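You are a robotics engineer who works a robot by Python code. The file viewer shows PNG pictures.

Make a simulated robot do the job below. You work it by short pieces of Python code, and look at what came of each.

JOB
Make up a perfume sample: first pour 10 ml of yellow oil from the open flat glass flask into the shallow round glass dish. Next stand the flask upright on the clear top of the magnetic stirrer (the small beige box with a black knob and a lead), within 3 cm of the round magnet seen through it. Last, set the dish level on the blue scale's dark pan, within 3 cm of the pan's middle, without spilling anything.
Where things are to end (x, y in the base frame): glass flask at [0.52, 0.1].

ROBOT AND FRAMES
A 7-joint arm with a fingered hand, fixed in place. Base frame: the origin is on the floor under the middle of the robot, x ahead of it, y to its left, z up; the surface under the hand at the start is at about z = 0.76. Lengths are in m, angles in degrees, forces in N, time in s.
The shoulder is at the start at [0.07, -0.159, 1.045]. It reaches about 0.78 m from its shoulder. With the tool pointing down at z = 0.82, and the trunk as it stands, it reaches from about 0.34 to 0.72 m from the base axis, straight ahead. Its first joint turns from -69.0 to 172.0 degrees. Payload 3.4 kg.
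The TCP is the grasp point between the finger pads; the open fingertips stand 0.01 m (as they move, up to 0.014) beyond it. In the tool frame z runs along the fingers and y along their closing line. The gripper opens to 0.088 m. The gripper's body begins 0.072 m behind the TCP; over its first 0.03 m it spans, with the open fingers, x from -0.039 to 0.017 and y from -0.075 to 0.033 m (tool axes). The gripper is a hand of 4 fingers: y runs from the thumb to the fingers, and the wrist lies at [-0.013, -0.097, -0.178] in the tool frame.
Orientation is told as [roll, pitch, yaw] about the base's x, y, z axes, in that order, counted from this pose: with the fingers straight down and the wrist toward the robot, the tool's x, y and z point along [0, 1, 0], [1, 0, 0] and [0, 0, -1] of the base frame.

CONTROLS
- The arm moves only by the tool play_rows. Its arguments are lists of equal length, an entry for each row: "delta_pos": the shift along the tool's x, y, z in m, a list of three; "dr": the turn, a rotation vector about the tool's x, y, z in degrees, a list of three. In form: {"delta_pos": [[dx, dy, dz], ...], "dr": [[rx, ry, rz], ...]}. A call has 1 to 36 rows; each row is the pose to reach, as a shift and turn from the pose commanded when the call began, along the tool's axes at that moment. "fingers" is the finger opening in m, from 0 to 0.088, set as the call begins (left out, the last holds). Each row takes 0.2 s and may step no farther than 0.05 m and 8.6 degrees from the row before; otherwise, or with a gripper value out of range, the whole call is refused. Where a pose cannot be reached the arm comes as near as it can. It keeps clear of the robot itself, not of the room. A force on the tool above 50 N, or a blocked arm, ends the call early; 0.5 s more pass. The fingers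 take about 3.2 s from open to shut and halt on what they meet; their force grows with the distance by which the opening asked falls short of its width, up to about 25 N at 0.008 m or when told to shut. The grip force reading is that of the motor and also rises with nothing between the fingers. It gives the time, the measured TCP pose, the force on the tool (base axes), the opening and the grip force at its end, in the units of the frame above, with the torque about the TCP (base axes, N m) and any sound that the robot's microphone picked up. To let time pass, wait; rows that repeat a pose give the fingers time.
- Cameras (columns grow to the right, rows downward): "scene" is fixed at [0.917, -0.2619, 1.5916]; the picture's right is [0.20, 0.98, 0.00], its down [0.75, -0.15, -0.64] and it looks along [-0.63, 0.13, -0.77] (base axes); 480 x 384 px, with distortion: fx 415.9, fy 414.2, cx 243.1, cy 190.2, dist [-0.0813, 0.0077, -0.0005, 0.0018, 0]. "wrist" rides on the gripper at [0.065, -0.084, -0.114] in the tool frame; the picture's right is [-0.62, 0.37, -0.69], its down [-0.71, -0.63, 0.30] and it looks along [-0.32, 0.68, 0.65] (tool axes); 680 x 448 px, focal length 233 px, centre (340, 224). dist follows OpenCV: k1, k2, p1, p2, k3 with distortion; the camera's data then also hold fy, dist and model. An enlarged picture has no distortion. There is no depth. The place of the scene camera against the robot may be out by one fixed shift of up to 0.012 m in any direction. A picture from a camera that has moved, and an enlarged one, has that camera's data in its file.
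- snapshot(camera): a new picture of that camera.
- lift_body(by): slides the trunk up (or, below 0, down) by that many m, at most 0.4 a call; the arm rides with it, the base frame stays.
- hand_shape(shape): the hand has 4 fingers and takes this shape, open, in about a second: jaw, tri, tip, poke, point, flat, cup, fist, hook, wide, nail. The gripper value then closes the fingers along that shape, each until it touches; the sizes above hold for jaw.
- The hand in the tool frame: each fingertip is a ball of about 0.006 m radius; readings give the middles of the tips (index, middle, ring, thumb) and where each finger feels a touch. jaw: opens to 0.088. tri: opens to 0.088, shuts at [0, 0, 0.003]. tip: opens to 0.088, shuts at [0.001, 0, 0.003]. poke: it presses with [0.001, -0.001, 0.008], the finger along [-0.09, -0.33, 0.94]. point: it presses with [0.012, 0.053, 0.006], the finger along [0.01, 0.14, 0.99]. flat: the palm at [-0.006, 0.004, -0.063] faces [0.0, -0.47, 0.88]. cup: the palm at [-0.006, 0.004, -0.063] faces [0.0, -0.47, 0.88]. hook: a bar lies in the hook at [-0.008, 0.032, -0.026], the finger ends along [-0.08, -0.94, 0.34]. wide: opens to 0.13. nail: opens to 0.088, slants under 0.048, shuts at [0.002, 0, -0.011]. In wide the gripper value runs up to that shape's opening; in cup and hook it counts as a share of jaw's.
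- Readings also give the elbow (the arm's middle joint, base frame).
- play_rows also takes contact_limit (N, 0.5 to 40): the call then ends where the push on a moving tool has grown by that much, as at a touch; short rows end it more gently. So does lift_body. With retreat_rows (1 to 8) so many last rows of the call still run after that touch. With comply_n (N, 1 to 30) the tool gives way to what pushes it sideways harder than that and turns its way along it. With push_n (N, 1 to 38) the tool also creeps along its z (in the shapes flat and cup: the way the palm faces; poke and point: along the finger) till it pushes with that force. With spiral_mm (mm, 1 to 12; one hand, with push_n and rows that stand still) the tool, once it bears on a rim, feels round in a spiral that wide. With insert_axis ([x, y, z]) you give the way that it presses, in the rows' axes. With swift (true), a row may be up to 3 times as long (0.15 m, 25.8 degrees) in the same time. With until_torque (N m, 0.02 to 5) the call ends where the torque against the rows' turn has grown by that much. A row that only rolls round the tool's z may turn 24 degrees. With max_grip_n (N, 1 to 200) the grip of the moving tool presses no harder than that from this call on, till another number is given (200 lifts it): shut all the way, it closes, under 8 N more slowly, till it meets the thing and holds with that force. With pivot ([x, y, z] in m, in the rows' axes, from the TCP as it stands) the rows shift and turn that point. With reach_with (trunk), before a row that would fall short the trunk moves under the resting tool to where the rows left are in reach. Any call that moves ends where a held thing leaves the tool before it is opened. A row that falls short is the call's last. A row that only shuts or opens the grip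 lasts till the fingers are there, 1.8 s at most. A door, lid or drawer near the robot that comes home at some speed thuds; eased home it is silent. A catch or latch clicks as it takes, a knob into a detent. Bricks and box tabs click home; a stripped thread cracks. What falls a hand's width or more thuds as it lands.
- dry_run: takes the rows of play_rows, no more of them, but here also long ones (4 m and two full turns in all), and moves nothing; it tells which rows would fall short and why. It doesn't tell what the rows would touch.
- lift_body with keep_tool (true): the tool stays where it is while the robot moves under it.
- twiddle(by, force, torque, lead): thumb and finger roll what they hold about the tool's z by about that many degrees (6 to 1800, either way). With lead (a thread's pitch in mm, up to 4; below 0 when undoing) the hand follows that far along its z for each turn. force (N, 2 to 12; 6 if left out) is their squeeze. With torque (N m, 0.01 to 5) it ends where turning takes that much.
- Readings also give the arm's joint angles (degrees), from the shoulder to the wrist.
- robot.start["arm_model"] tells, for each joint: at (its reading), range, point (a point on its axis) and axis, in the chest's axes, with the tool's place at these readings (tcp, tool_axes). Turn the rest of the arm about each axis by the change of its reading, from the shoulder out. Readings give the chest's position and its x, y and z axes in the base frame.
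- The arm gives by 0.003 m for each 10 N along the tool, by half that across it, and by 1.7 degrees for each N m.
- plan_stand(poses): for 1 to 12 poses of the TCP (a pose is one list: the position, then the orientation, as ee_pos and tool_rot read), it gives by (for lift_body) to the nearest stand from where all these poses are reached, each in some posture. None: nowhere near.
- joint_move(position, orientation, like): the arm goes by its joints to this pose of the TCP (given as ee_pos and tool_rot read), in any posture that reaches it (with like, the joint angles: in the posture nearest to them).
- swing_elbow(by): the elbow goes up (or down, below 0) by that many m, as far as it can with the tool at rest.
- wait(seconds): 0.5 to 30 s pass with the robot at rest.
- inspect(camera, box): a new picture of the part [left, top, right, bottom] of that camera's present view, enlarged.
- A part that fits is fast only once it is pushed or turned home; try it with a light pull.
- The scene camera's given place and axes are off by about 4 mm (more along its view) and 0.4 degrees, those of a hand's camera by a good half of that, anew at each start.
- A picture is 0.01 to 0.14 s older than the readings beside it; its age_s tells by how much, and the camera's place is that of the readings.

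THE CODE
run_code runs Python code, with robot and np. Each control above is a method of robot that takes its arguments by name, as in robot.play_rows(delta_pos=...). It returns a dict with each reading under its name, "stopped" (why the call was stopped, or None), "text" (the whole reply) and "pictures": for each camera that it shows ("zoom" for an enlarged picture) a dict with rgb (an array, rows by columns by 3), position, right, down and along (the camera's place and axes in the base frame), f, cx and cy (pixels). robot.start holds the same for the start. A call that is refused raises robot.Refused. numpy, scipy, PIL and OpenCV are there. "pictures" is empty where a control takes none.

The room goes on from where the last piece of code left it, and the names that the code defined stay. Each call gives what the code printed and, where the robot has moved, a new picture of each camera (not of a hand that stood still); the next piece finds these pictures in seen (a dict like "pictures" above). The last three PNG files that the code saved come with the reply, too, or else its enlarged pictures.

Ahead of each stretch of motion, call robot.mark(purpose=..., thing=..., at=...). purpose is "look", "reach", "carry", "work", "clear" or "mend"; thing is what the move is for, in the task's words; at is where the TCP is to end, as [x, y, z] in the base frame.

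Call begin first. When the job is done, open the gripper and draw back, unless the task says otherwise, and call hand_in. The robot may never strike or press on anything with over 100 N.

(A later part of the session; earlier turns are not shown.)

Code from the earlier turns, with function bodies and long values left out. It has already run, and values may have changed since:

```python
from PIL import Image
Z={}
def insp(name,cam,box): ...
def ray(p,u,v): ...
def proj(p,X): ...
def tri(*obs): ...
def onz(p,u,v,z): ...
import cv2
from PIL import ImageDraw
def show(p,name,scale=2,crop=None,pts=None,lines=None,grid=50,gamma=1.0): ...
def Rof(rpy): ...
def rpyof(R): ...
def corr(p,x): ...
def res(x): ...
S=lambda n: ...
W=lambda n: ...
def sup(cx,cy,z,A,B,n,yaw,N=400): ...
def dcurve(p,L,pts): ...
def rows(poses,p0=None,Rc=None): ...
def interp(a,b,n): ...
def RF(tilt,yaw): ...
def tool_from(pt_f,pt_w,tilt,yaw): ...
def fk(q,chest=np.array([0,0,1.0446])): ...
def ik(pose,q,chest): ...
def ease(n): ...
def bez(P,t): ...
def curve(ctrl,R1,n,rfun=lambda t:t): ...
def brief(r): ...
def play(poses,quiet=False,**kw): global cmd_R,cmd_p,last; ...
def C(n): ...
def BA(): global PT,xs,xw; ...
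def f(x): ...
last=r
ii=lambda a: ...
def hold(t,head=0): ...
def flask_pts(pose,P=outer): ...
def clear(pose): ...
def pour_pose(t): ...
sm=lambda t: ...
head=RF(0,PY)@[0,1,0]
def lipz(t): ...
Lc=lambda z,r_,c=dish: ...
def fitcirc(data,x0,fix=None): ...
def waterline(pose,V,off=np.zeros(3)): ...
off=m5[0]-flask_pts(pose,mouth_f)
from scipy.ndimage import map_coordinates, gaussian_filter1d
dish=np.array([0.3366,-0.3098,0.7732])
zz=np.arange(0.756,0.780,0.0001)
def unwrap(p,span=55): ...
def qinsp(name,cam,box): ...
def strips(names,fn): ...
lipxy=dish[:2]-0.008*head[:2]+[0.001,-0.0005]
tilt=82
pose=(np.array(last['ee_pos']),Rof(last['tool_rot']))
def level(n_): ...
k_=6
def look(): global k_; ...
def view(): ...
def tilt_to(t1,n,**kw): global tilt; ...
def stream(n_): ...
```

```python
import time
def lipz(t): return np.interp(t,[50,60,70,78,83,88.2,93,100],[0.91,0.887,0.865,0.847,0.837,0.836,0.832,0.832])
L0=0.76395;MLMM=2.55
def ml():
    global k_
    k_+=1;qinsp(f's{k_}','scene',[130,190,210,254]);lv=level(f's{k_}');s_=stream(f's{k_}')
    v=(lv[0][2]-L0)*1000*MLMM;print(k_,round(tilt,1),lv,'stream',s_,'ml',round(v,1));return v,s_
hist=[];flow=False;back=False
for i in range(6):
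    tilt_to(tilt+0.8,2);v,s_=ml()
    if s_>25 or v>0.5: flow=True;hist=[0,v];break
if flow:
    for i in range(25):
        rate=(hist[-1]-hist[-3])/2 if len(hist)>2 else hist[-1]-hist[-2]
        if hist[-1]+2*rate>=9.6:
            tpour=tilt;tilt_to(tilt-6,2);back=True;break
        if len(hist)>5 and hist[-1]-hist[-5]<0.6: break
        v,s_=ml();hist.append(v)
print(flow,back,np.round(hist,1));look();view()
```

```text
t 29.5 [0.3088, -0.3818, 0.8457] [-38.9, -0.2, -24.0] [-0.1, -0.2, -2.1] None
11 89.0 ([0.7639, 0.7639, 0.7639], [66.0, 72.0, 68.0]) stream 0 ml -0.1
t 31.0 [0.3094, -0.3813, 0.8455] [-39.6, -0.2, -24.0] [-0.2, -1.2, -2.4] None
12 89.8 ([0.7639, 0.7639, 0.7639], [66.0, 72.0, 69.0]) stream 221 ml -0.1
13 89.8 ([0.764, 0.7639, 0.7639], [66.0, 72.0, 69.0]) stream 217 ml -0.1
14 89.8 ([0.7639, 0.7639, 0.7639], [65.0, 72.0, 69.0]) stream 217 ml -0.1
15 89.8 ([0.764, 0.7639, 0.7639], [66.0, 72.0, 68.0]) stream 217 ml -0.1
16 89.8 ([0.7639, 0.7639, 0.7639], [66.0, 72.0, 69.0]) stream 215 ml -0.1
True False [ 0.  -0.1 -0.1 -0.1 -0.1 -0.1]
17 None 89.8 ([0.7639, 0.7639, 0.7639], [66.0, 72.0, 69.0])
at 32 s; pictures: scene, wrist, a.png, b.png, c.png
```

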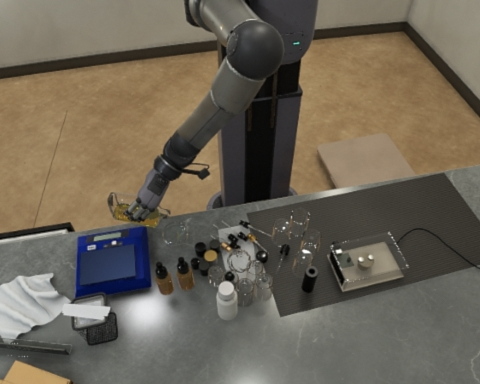

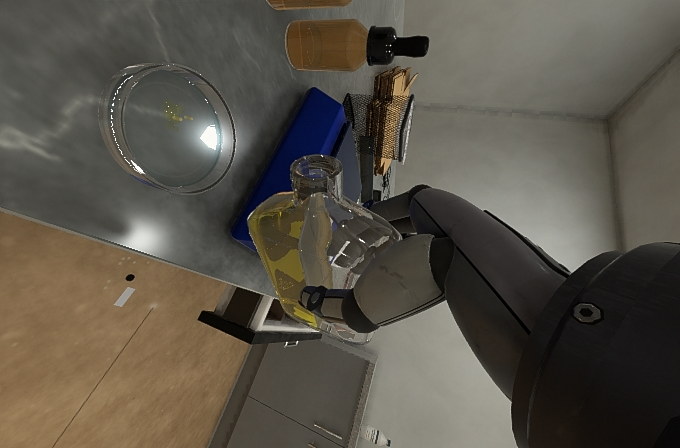

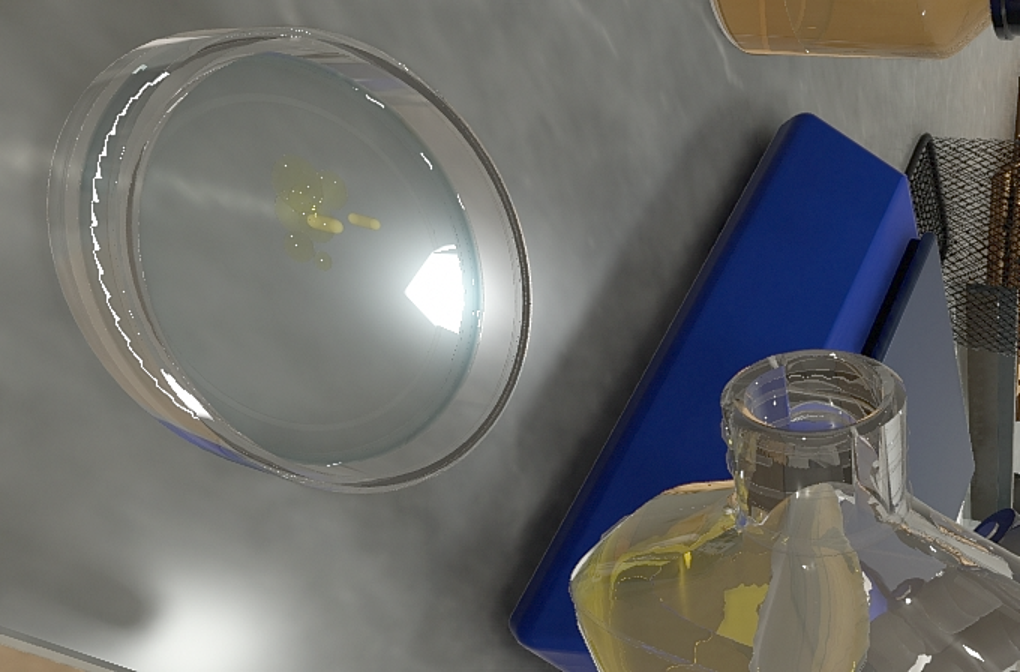

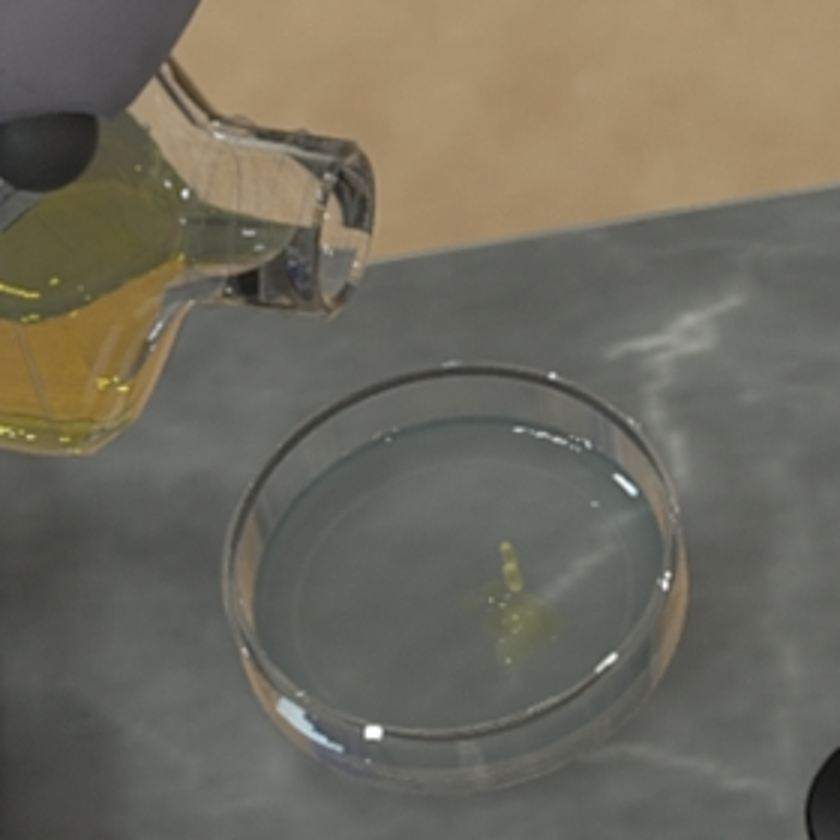

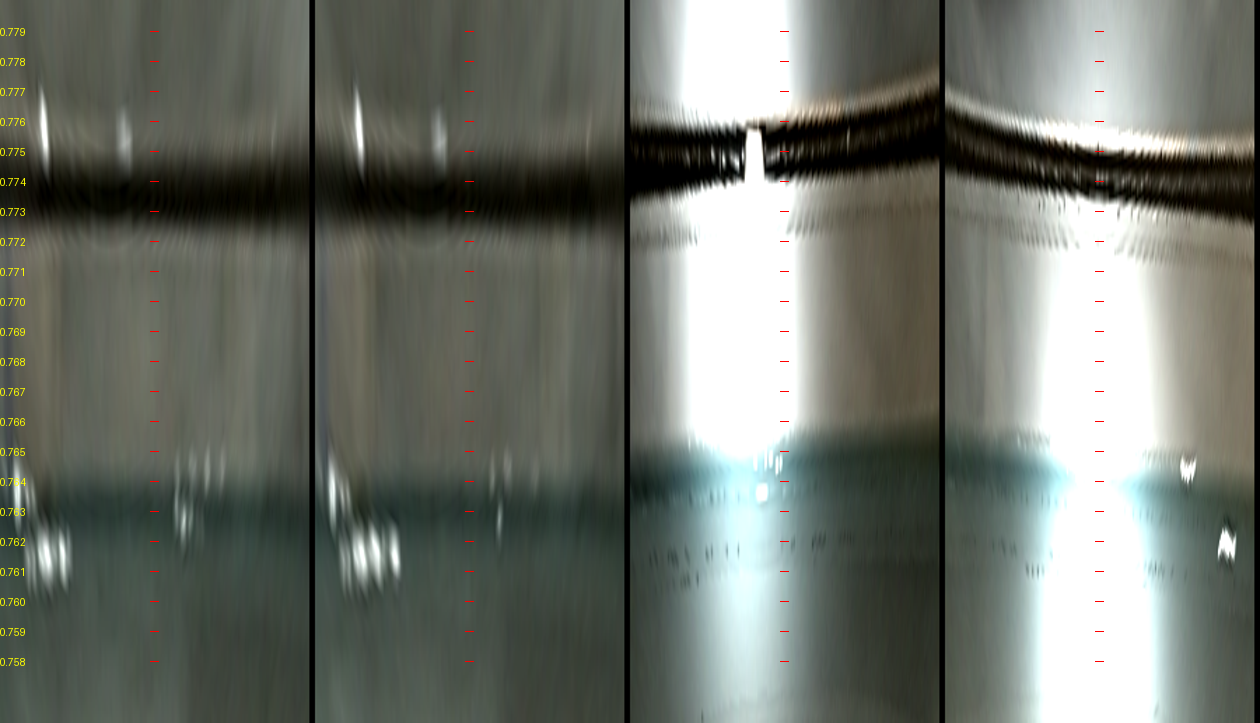

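```python
print('landing',onz(C('s17'),293,280,0.7635)-dish)
v,s_=ml()
if v<5:
    l0=lipxy.copy();ps=[]
    for t in ease(5):
        lipxy=l0-0.007*t*head[:2];ps.append(pour_pose(tilt+0.7*t))
    r=play(ps,quiet=True);tilt+=0.7;print(r['time_s'],r['tool_rot'])
    v,s_=ml()
    if v>7: tilt_to(tilt-6,2)
look();view()
```

```text
landing [ 0.0085  0.0071 -0.0097]
18 89.8 ([0.7639, 0.764, 0.7639], [66.0, 72.0, 69.0]) stream 218 ml -0.1
32.9 [-40.5, -0.1, -24.0]
19 90.5 ([0.764, 0.7639, 0.764], [66.0, 73.0, 70.0]) stream 1485 ml 0.1
20 None 90.5 ([0.7639, 0.7639, 0.7639], [66.0, 73.0, 69.0])
at 34 s; pictures: scene, wrist, a.png, b.png, c.png
```

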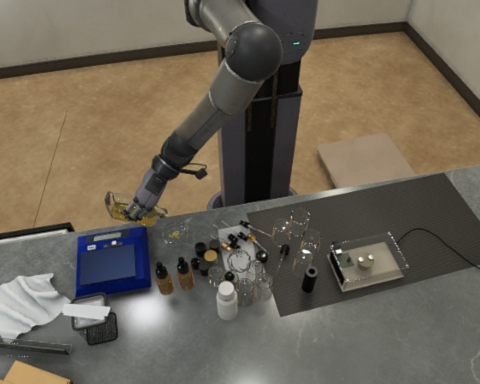

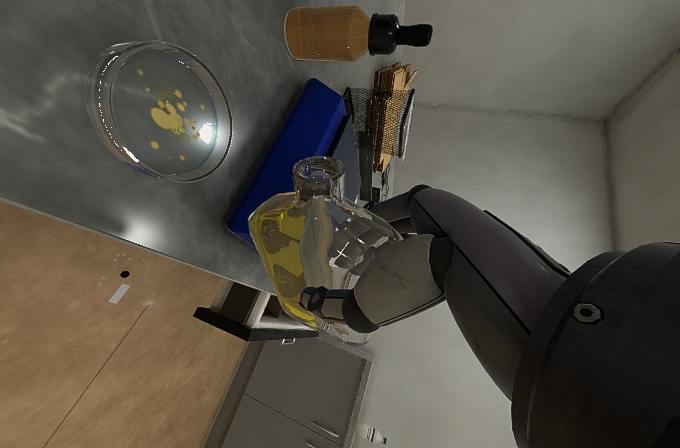

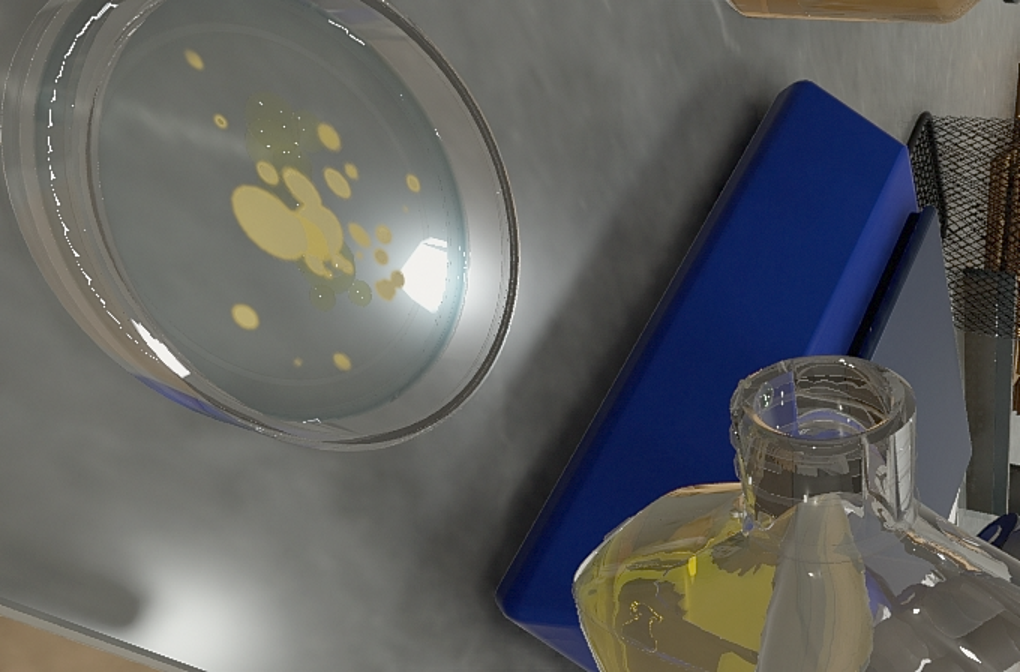

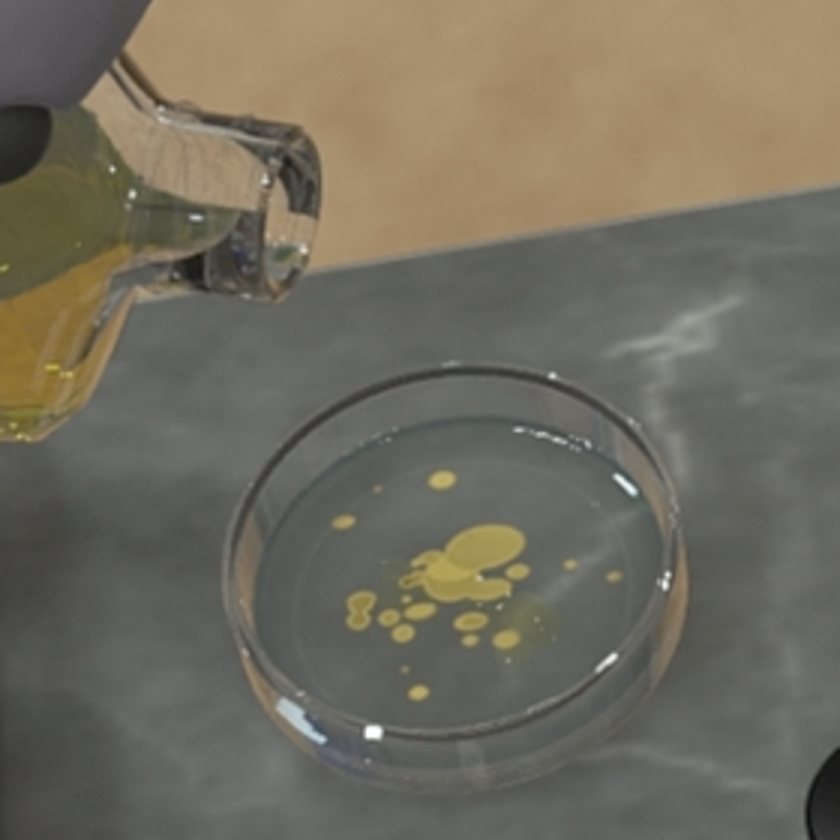

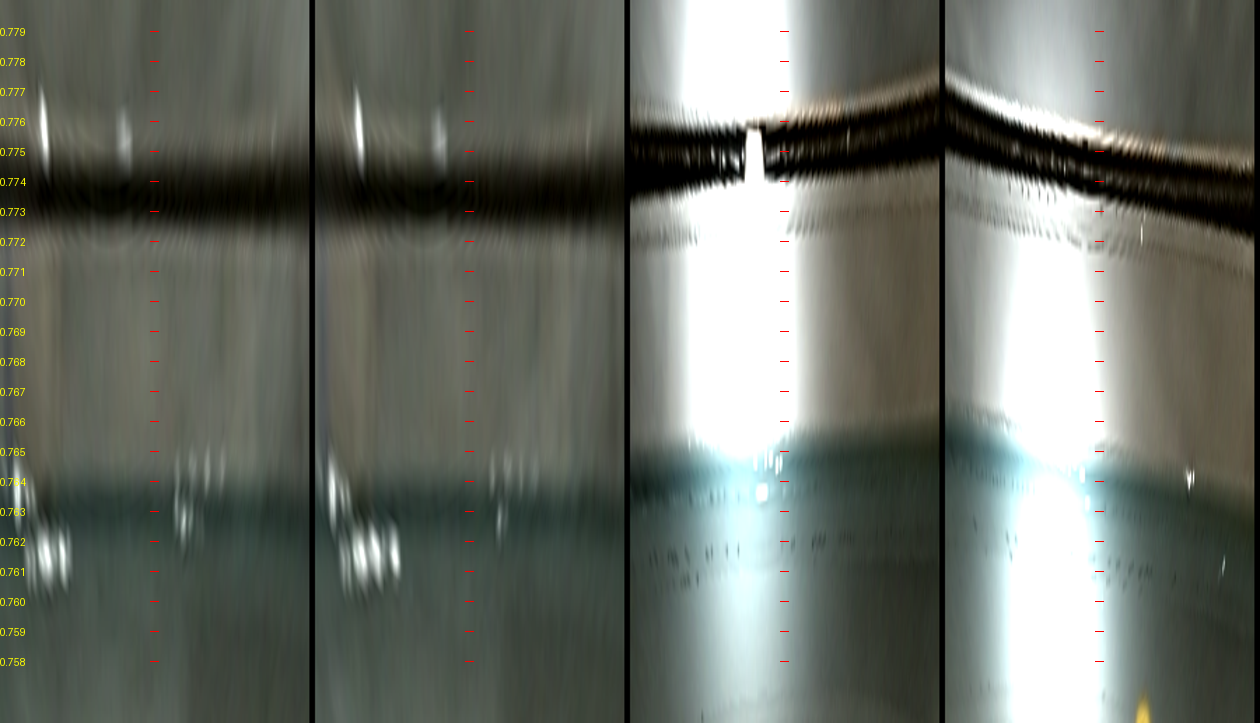

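```python
for a,b in [((442,480),(245,316)),((343,522),(342,361)),((614,577),(194,59)),((418,692),(413,183)),((506,639),(329,136)),((485,547),(270,222)),((527,627),(280,130))]:
    print(tri((C('s20'),120+a[0]/3,70+a[1]/3),(C('w20'),b[0]/1.5,b[1]/1.5)))
qinsp('w21','wrist',[75,35,245,190]);qinsp('w21b','wrist',[220,140,420,350])
show(C('w21'),'a',2.5,crop=(100,0,580,448),gamma=.7)
I=np.hstack([Z['w5b']['rgb'][:,160:540],Z['w21b']['rgb'][:,160:540]]);Image.fromarray((255*(I/255)**.7).astype(np.uint8)).resize((1520,896)).save('b.png')
I=np.hstack([Z[n_]['rgb'][220:370,460:630] for n_ in('w7','w10','w17','w20')]);Image.fromarray((255*(I/255)**.7).astype(np.uint8)).resize((1700,375)).save('c.png')
brief(last)
```

```text
(array([ 0.3191, -0.3109,  0.7652]), [0.0007, 0.0007])
(array([ 0.3234, -0.3249,  0.7654]), [0.0007, 0.0007])
(array([ 0.3401, -0.2894,  0.7651]), [0.0004, 0.0004])
(array([ 0.3533, -0.3175,  0.7656]), [0.0005, 0.0005])
(array([ 0.3473, -0.305 ,  0.7655]), [0.0005, 0.0005])
(array([ 0.3316, -0.3062,  0.7653]), [0.0005, 0.0005])
(array([ 0.3438, -0.302 ,  0.7622]), [0.0003, 0.0003])
{'stopped': None, 'time_s': 32.9, 'ee_pos': [0.3065, -0.3875, 0.8466], 'tool_rot': [-40.5, -0.1, -24.0], 'ft_force': [-0.4, 0.3, -2.2], 'moment': [0.0, -0.05, -0.01], 'grip_width': 0.0288, 'grip_force': 19.7, 'fingertips': [[0.0043, 0.0209, 0.0023], [-0.009, 0.0211, 0.0027], [-0.0217, 0.0206, 0.0011], [0.0, -0.0235, 0.0015]], 'touch': [[0.0046, 0.0182, 0.0032], [-0.0088, 0.0167, 0.0032], [-0.023, 0.0165, 0.0013], [0.0004, -0.0193, 0.0022]], 'joint angles': [103.1, -9.2, -24.1, 128.5, 32.8, 48.3, -9.8], 'elbow': [0.3474, -0.1251, 1.2446], "joints allow a turn about the tool's z of": [310.0, -80.0], 'chest position': [0.0005, -0.0013, 1.2051]}
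at 34 s; pictures: a.png, b.png, c.png
```

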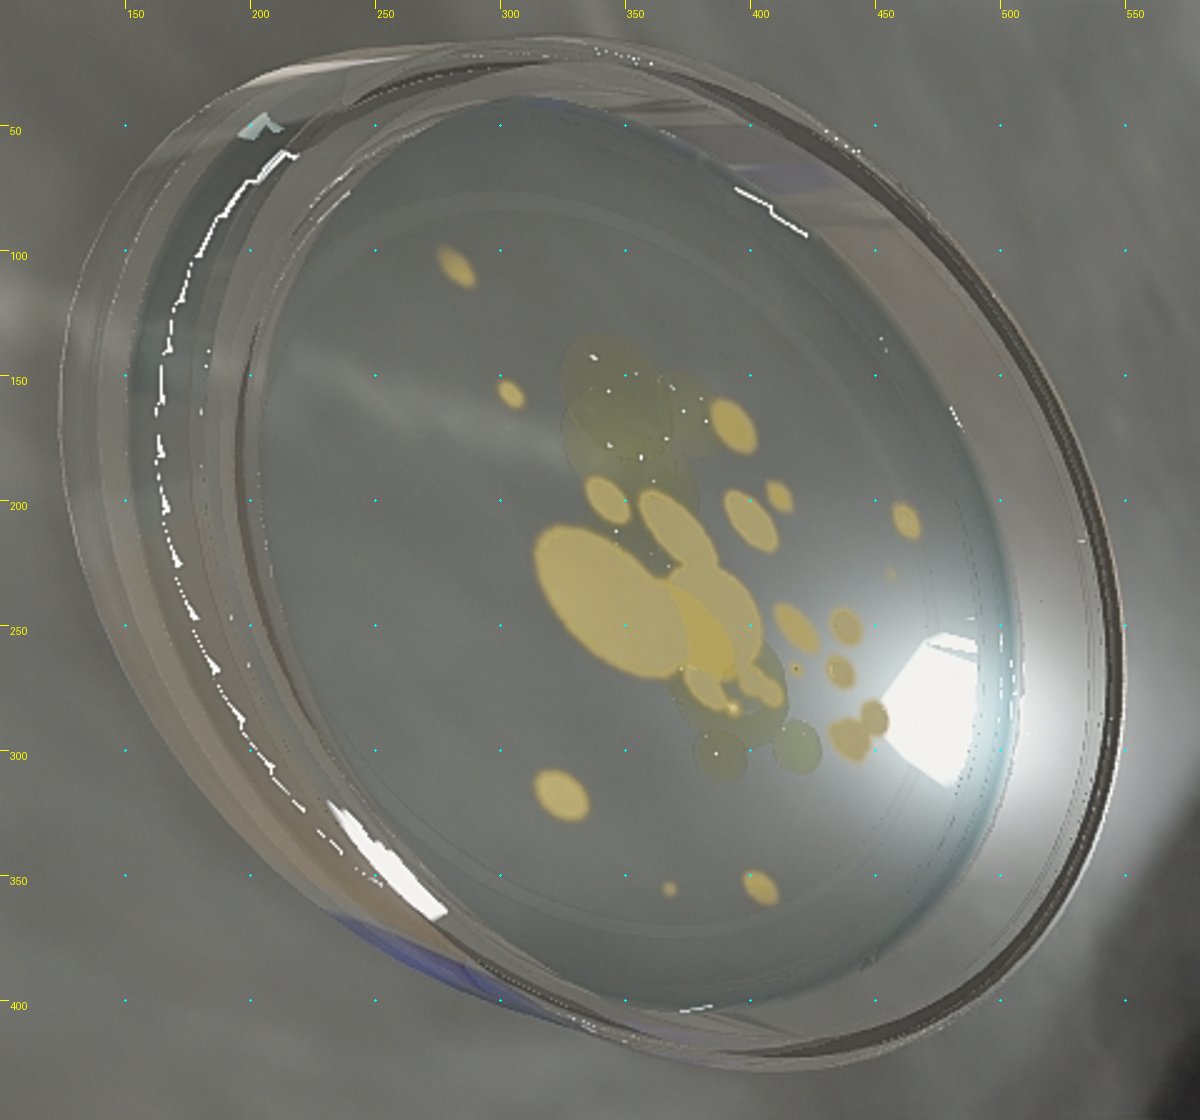

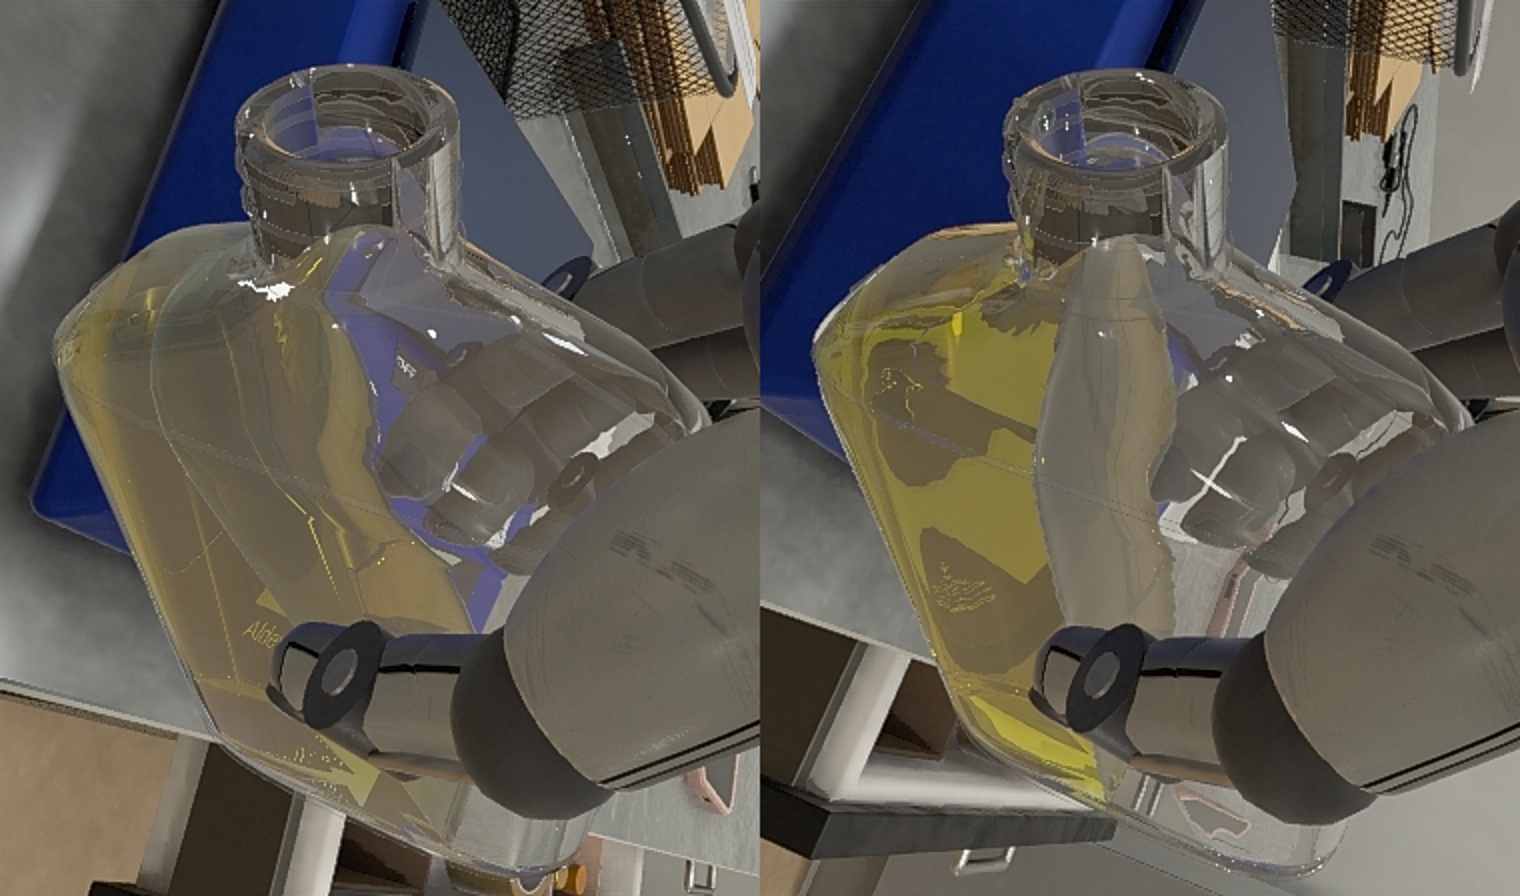

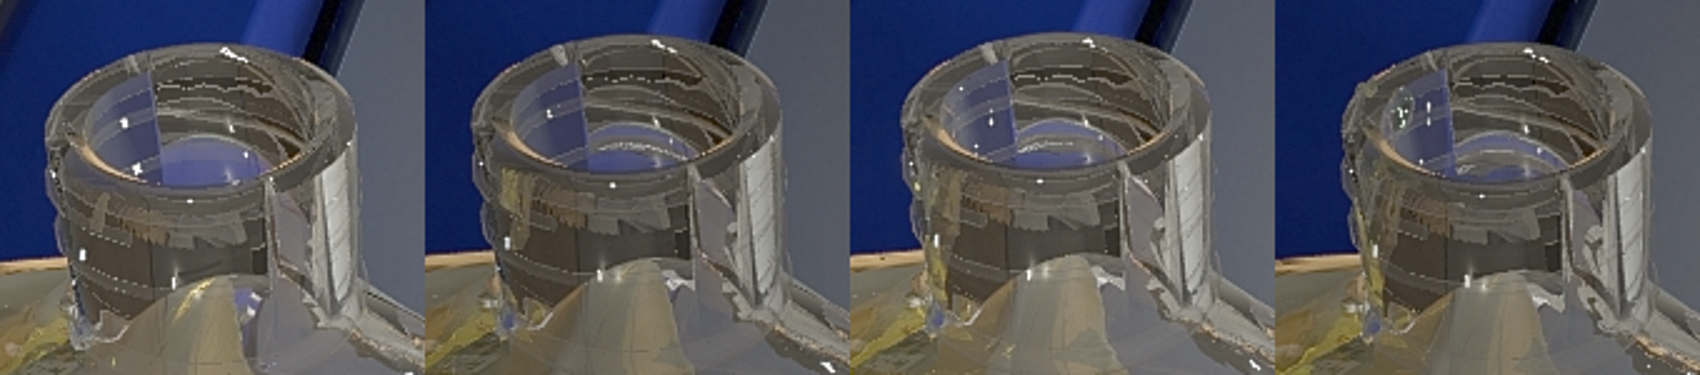

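```python
def look():
    global k_
    k_+=1
    qinsp(f'w{k_}','wrist',[70,25,390,345]);qinsp(f'wd{k_}','wrist',[70,25,250,195]);qinsp(f'wf{k_}','wrist',[240,145,400,350]);qinsp(f's{k_}','scene',[130,190,210,254])
    print(k_,tilt,level(f's{k_}'))
def view():
    show(C(f'w{k_}'),'a',2.2,crop=(110,0,570,448),gamma=.7,grid=0);show(C(f's{k_}'),'b',3,crop=(120,70,400,350),gamma=.8,grid=0)
    strips(['s6',f's{k_}','w21',f'wd{k_}'],'c')
k_=21
tilt_to(91.0,5);look();view()
```

```text
t 35.0 [0.3061, -0.3877, 0.8465] [-40.9, -0.1, -23.9] [0.7, 0.4, -3.8] None
22 91.0 ([0.7639, 0.7639, 0.7639], [66.0, 73.0, 69.0])
at 36 s; pictures: scene, wrist, a.png, b.png, c.png
```

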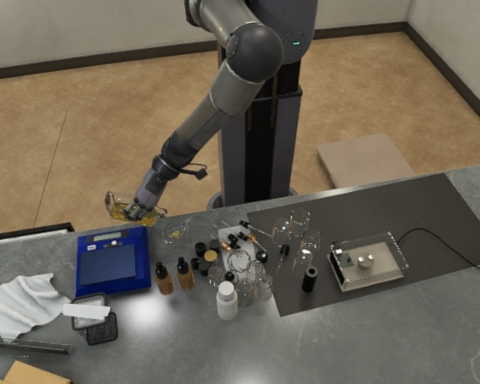

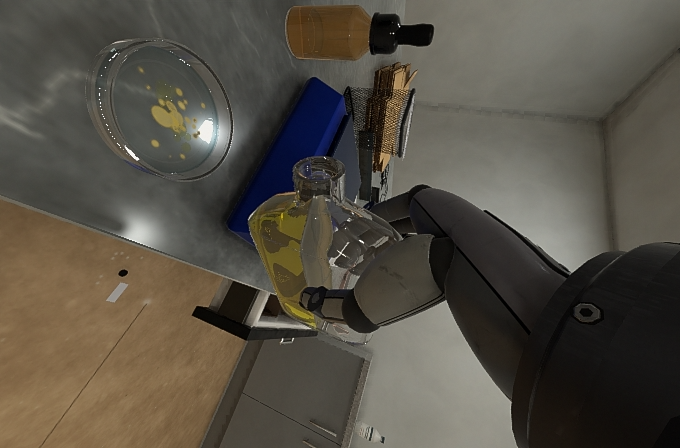

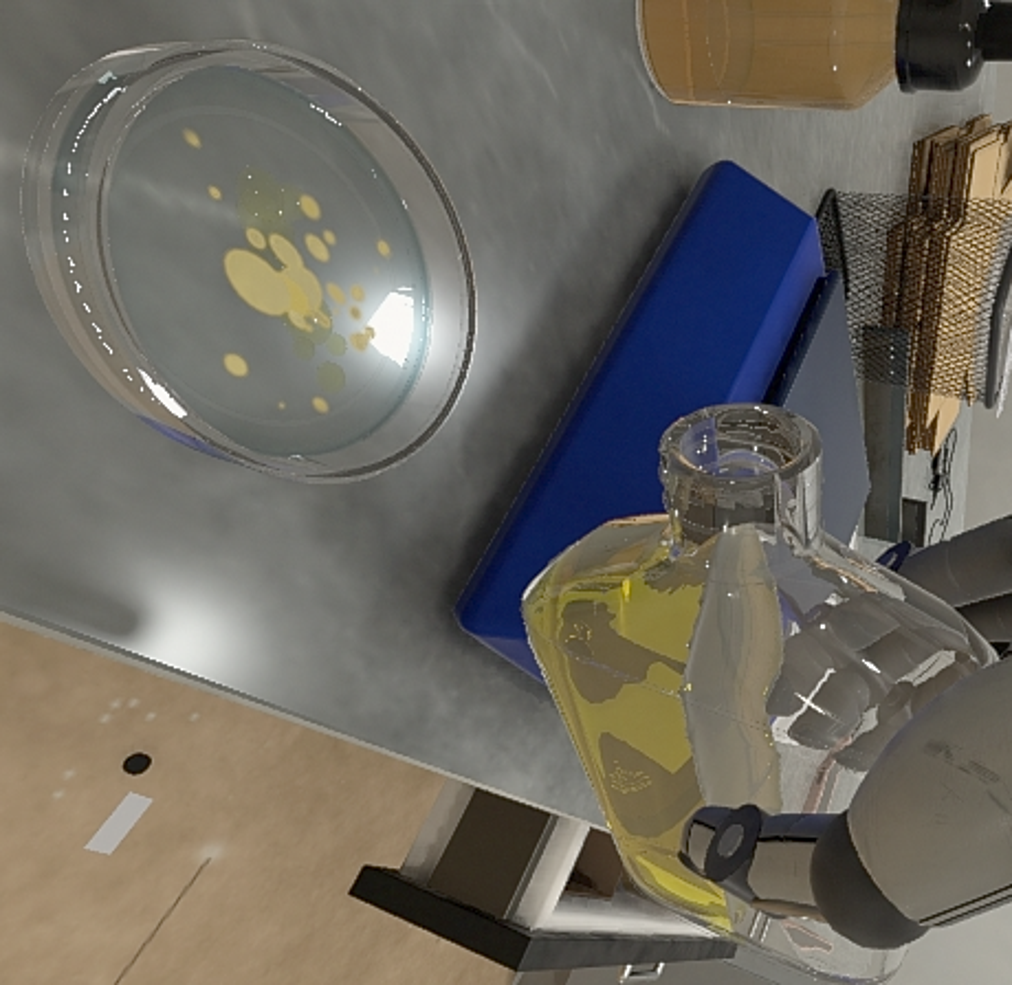

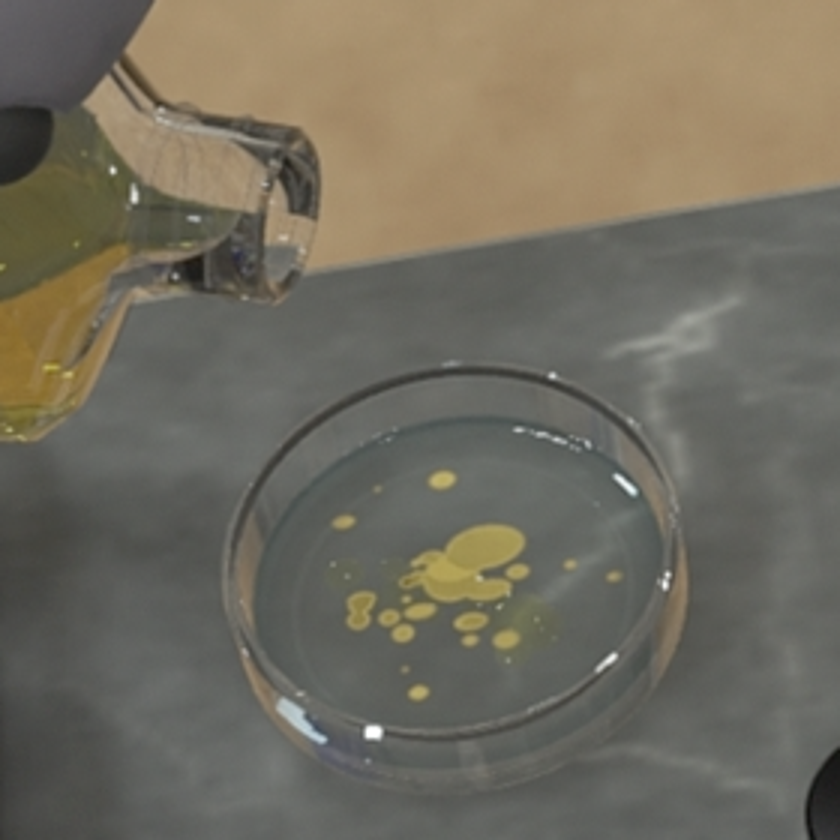

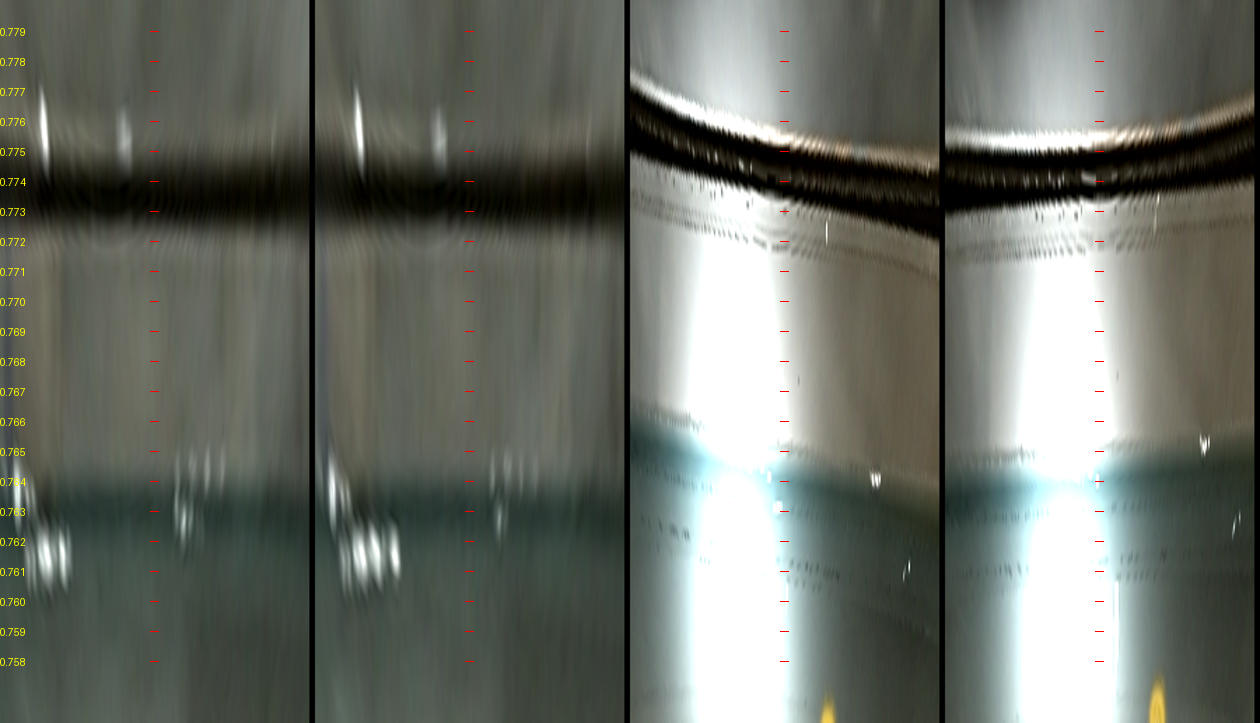

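```python
l0=lipxy.copy();ps=[]
for t in ease(6):
    lipxy=l0+0.003*t*head[:2];ps.append(pour_pose(tilt+0.7*t))
r=play(ps,quiet=True);tilt+=0.7;print(r['time_s'],r['tool_rot'])
look();view()
```

```text
37.0 [-41.8, 0.4, -24.0]
23 91.7 ([0.7712, 0.7712, 0.7626], [87.0, 87.0, 64.0])
at 39 s; pictures: scene, wrist, a.png, b.png, c.png
```

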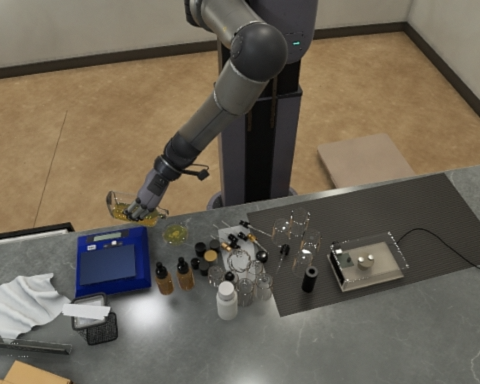

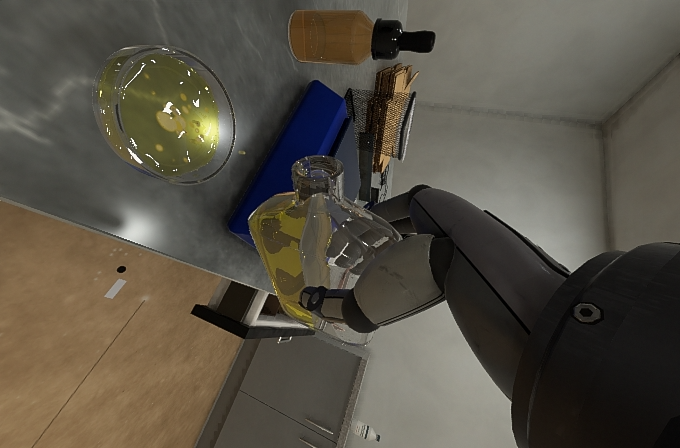

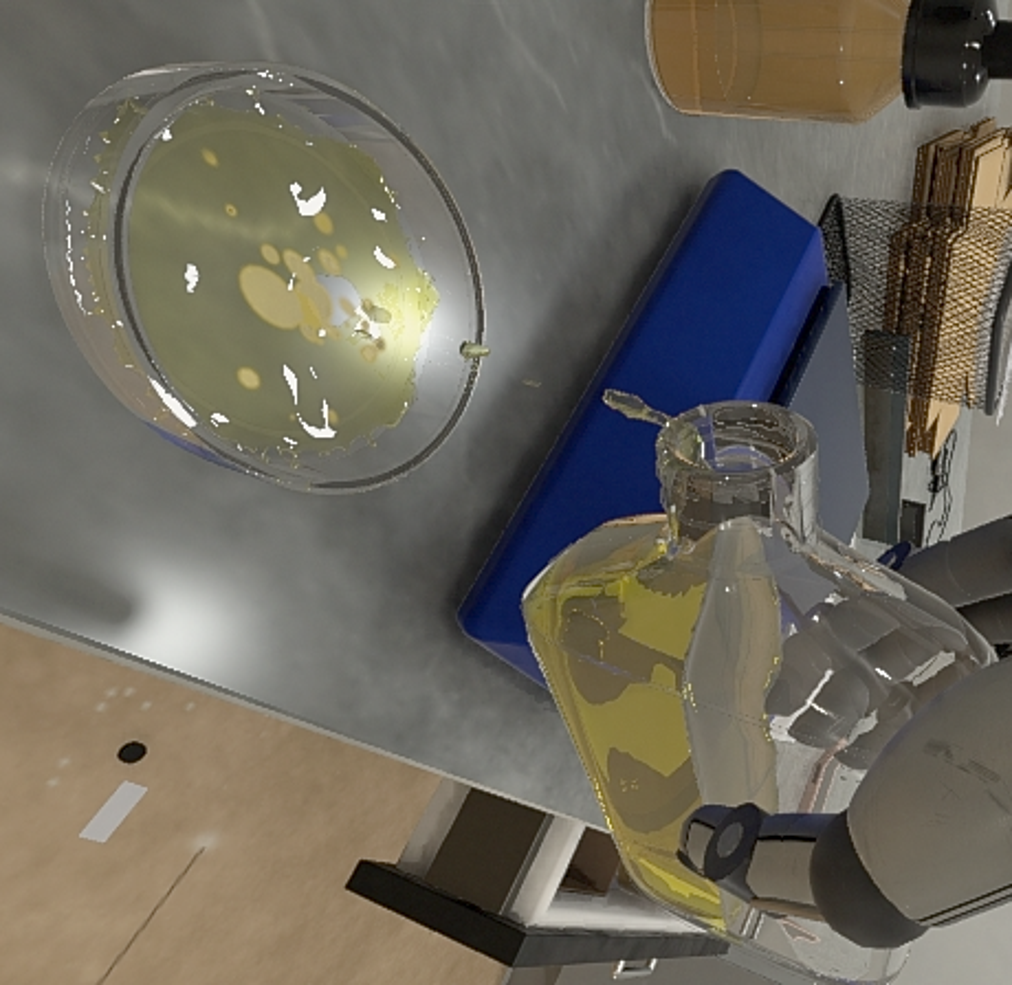

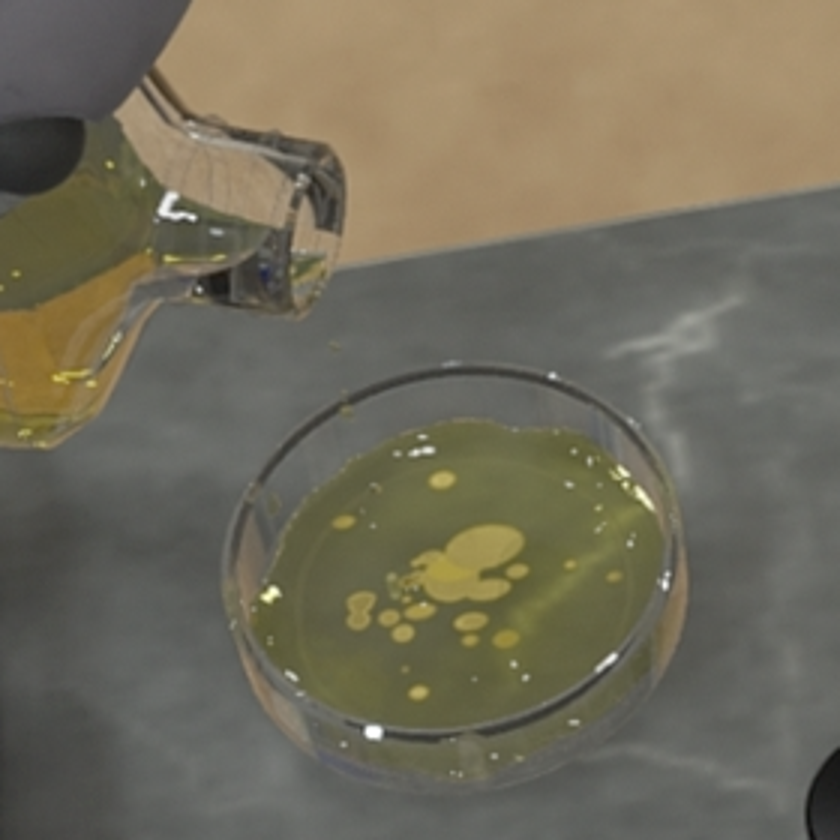

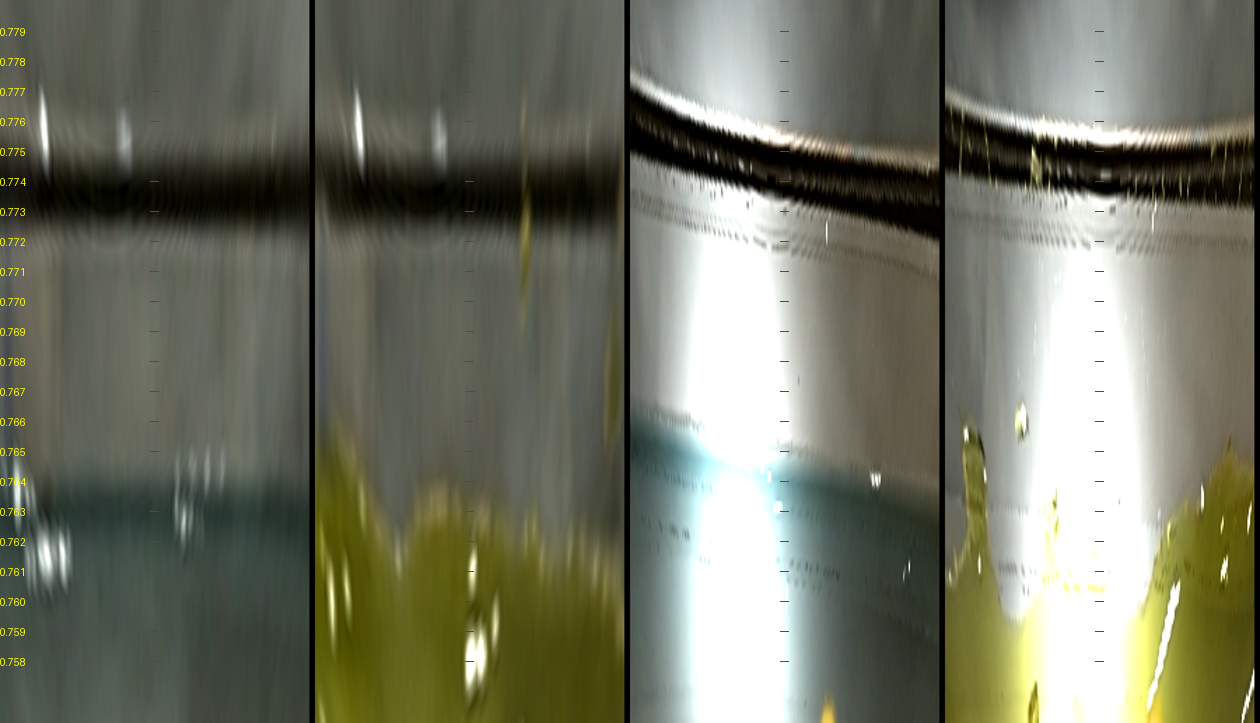

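```python
look()
I=np.hstack([Z[n_]['rgb'][:,170:520] for n_ in('wf22','wf23','wf24')]);Image.fromarray((255*(I/255)**.7).astype(np.uint8)).resize((1680,717)).save('a.png')
show(C(f's{k_}'),'b',3,crop=(120,70,400,350),gamma=.8,grid=0)
show(C(f'wd{k_}'),'c',2.5,crop=(120,0,580,448),gamma=.7,lines=[Lc(0.761,0.0275,dish)])
```

```text
24 91.7 ([0.7712, 0.7653, 0.7657], [79.0, 79.0, 42.0])
at 44 s; pictures: a.png, b.png, c.png
```

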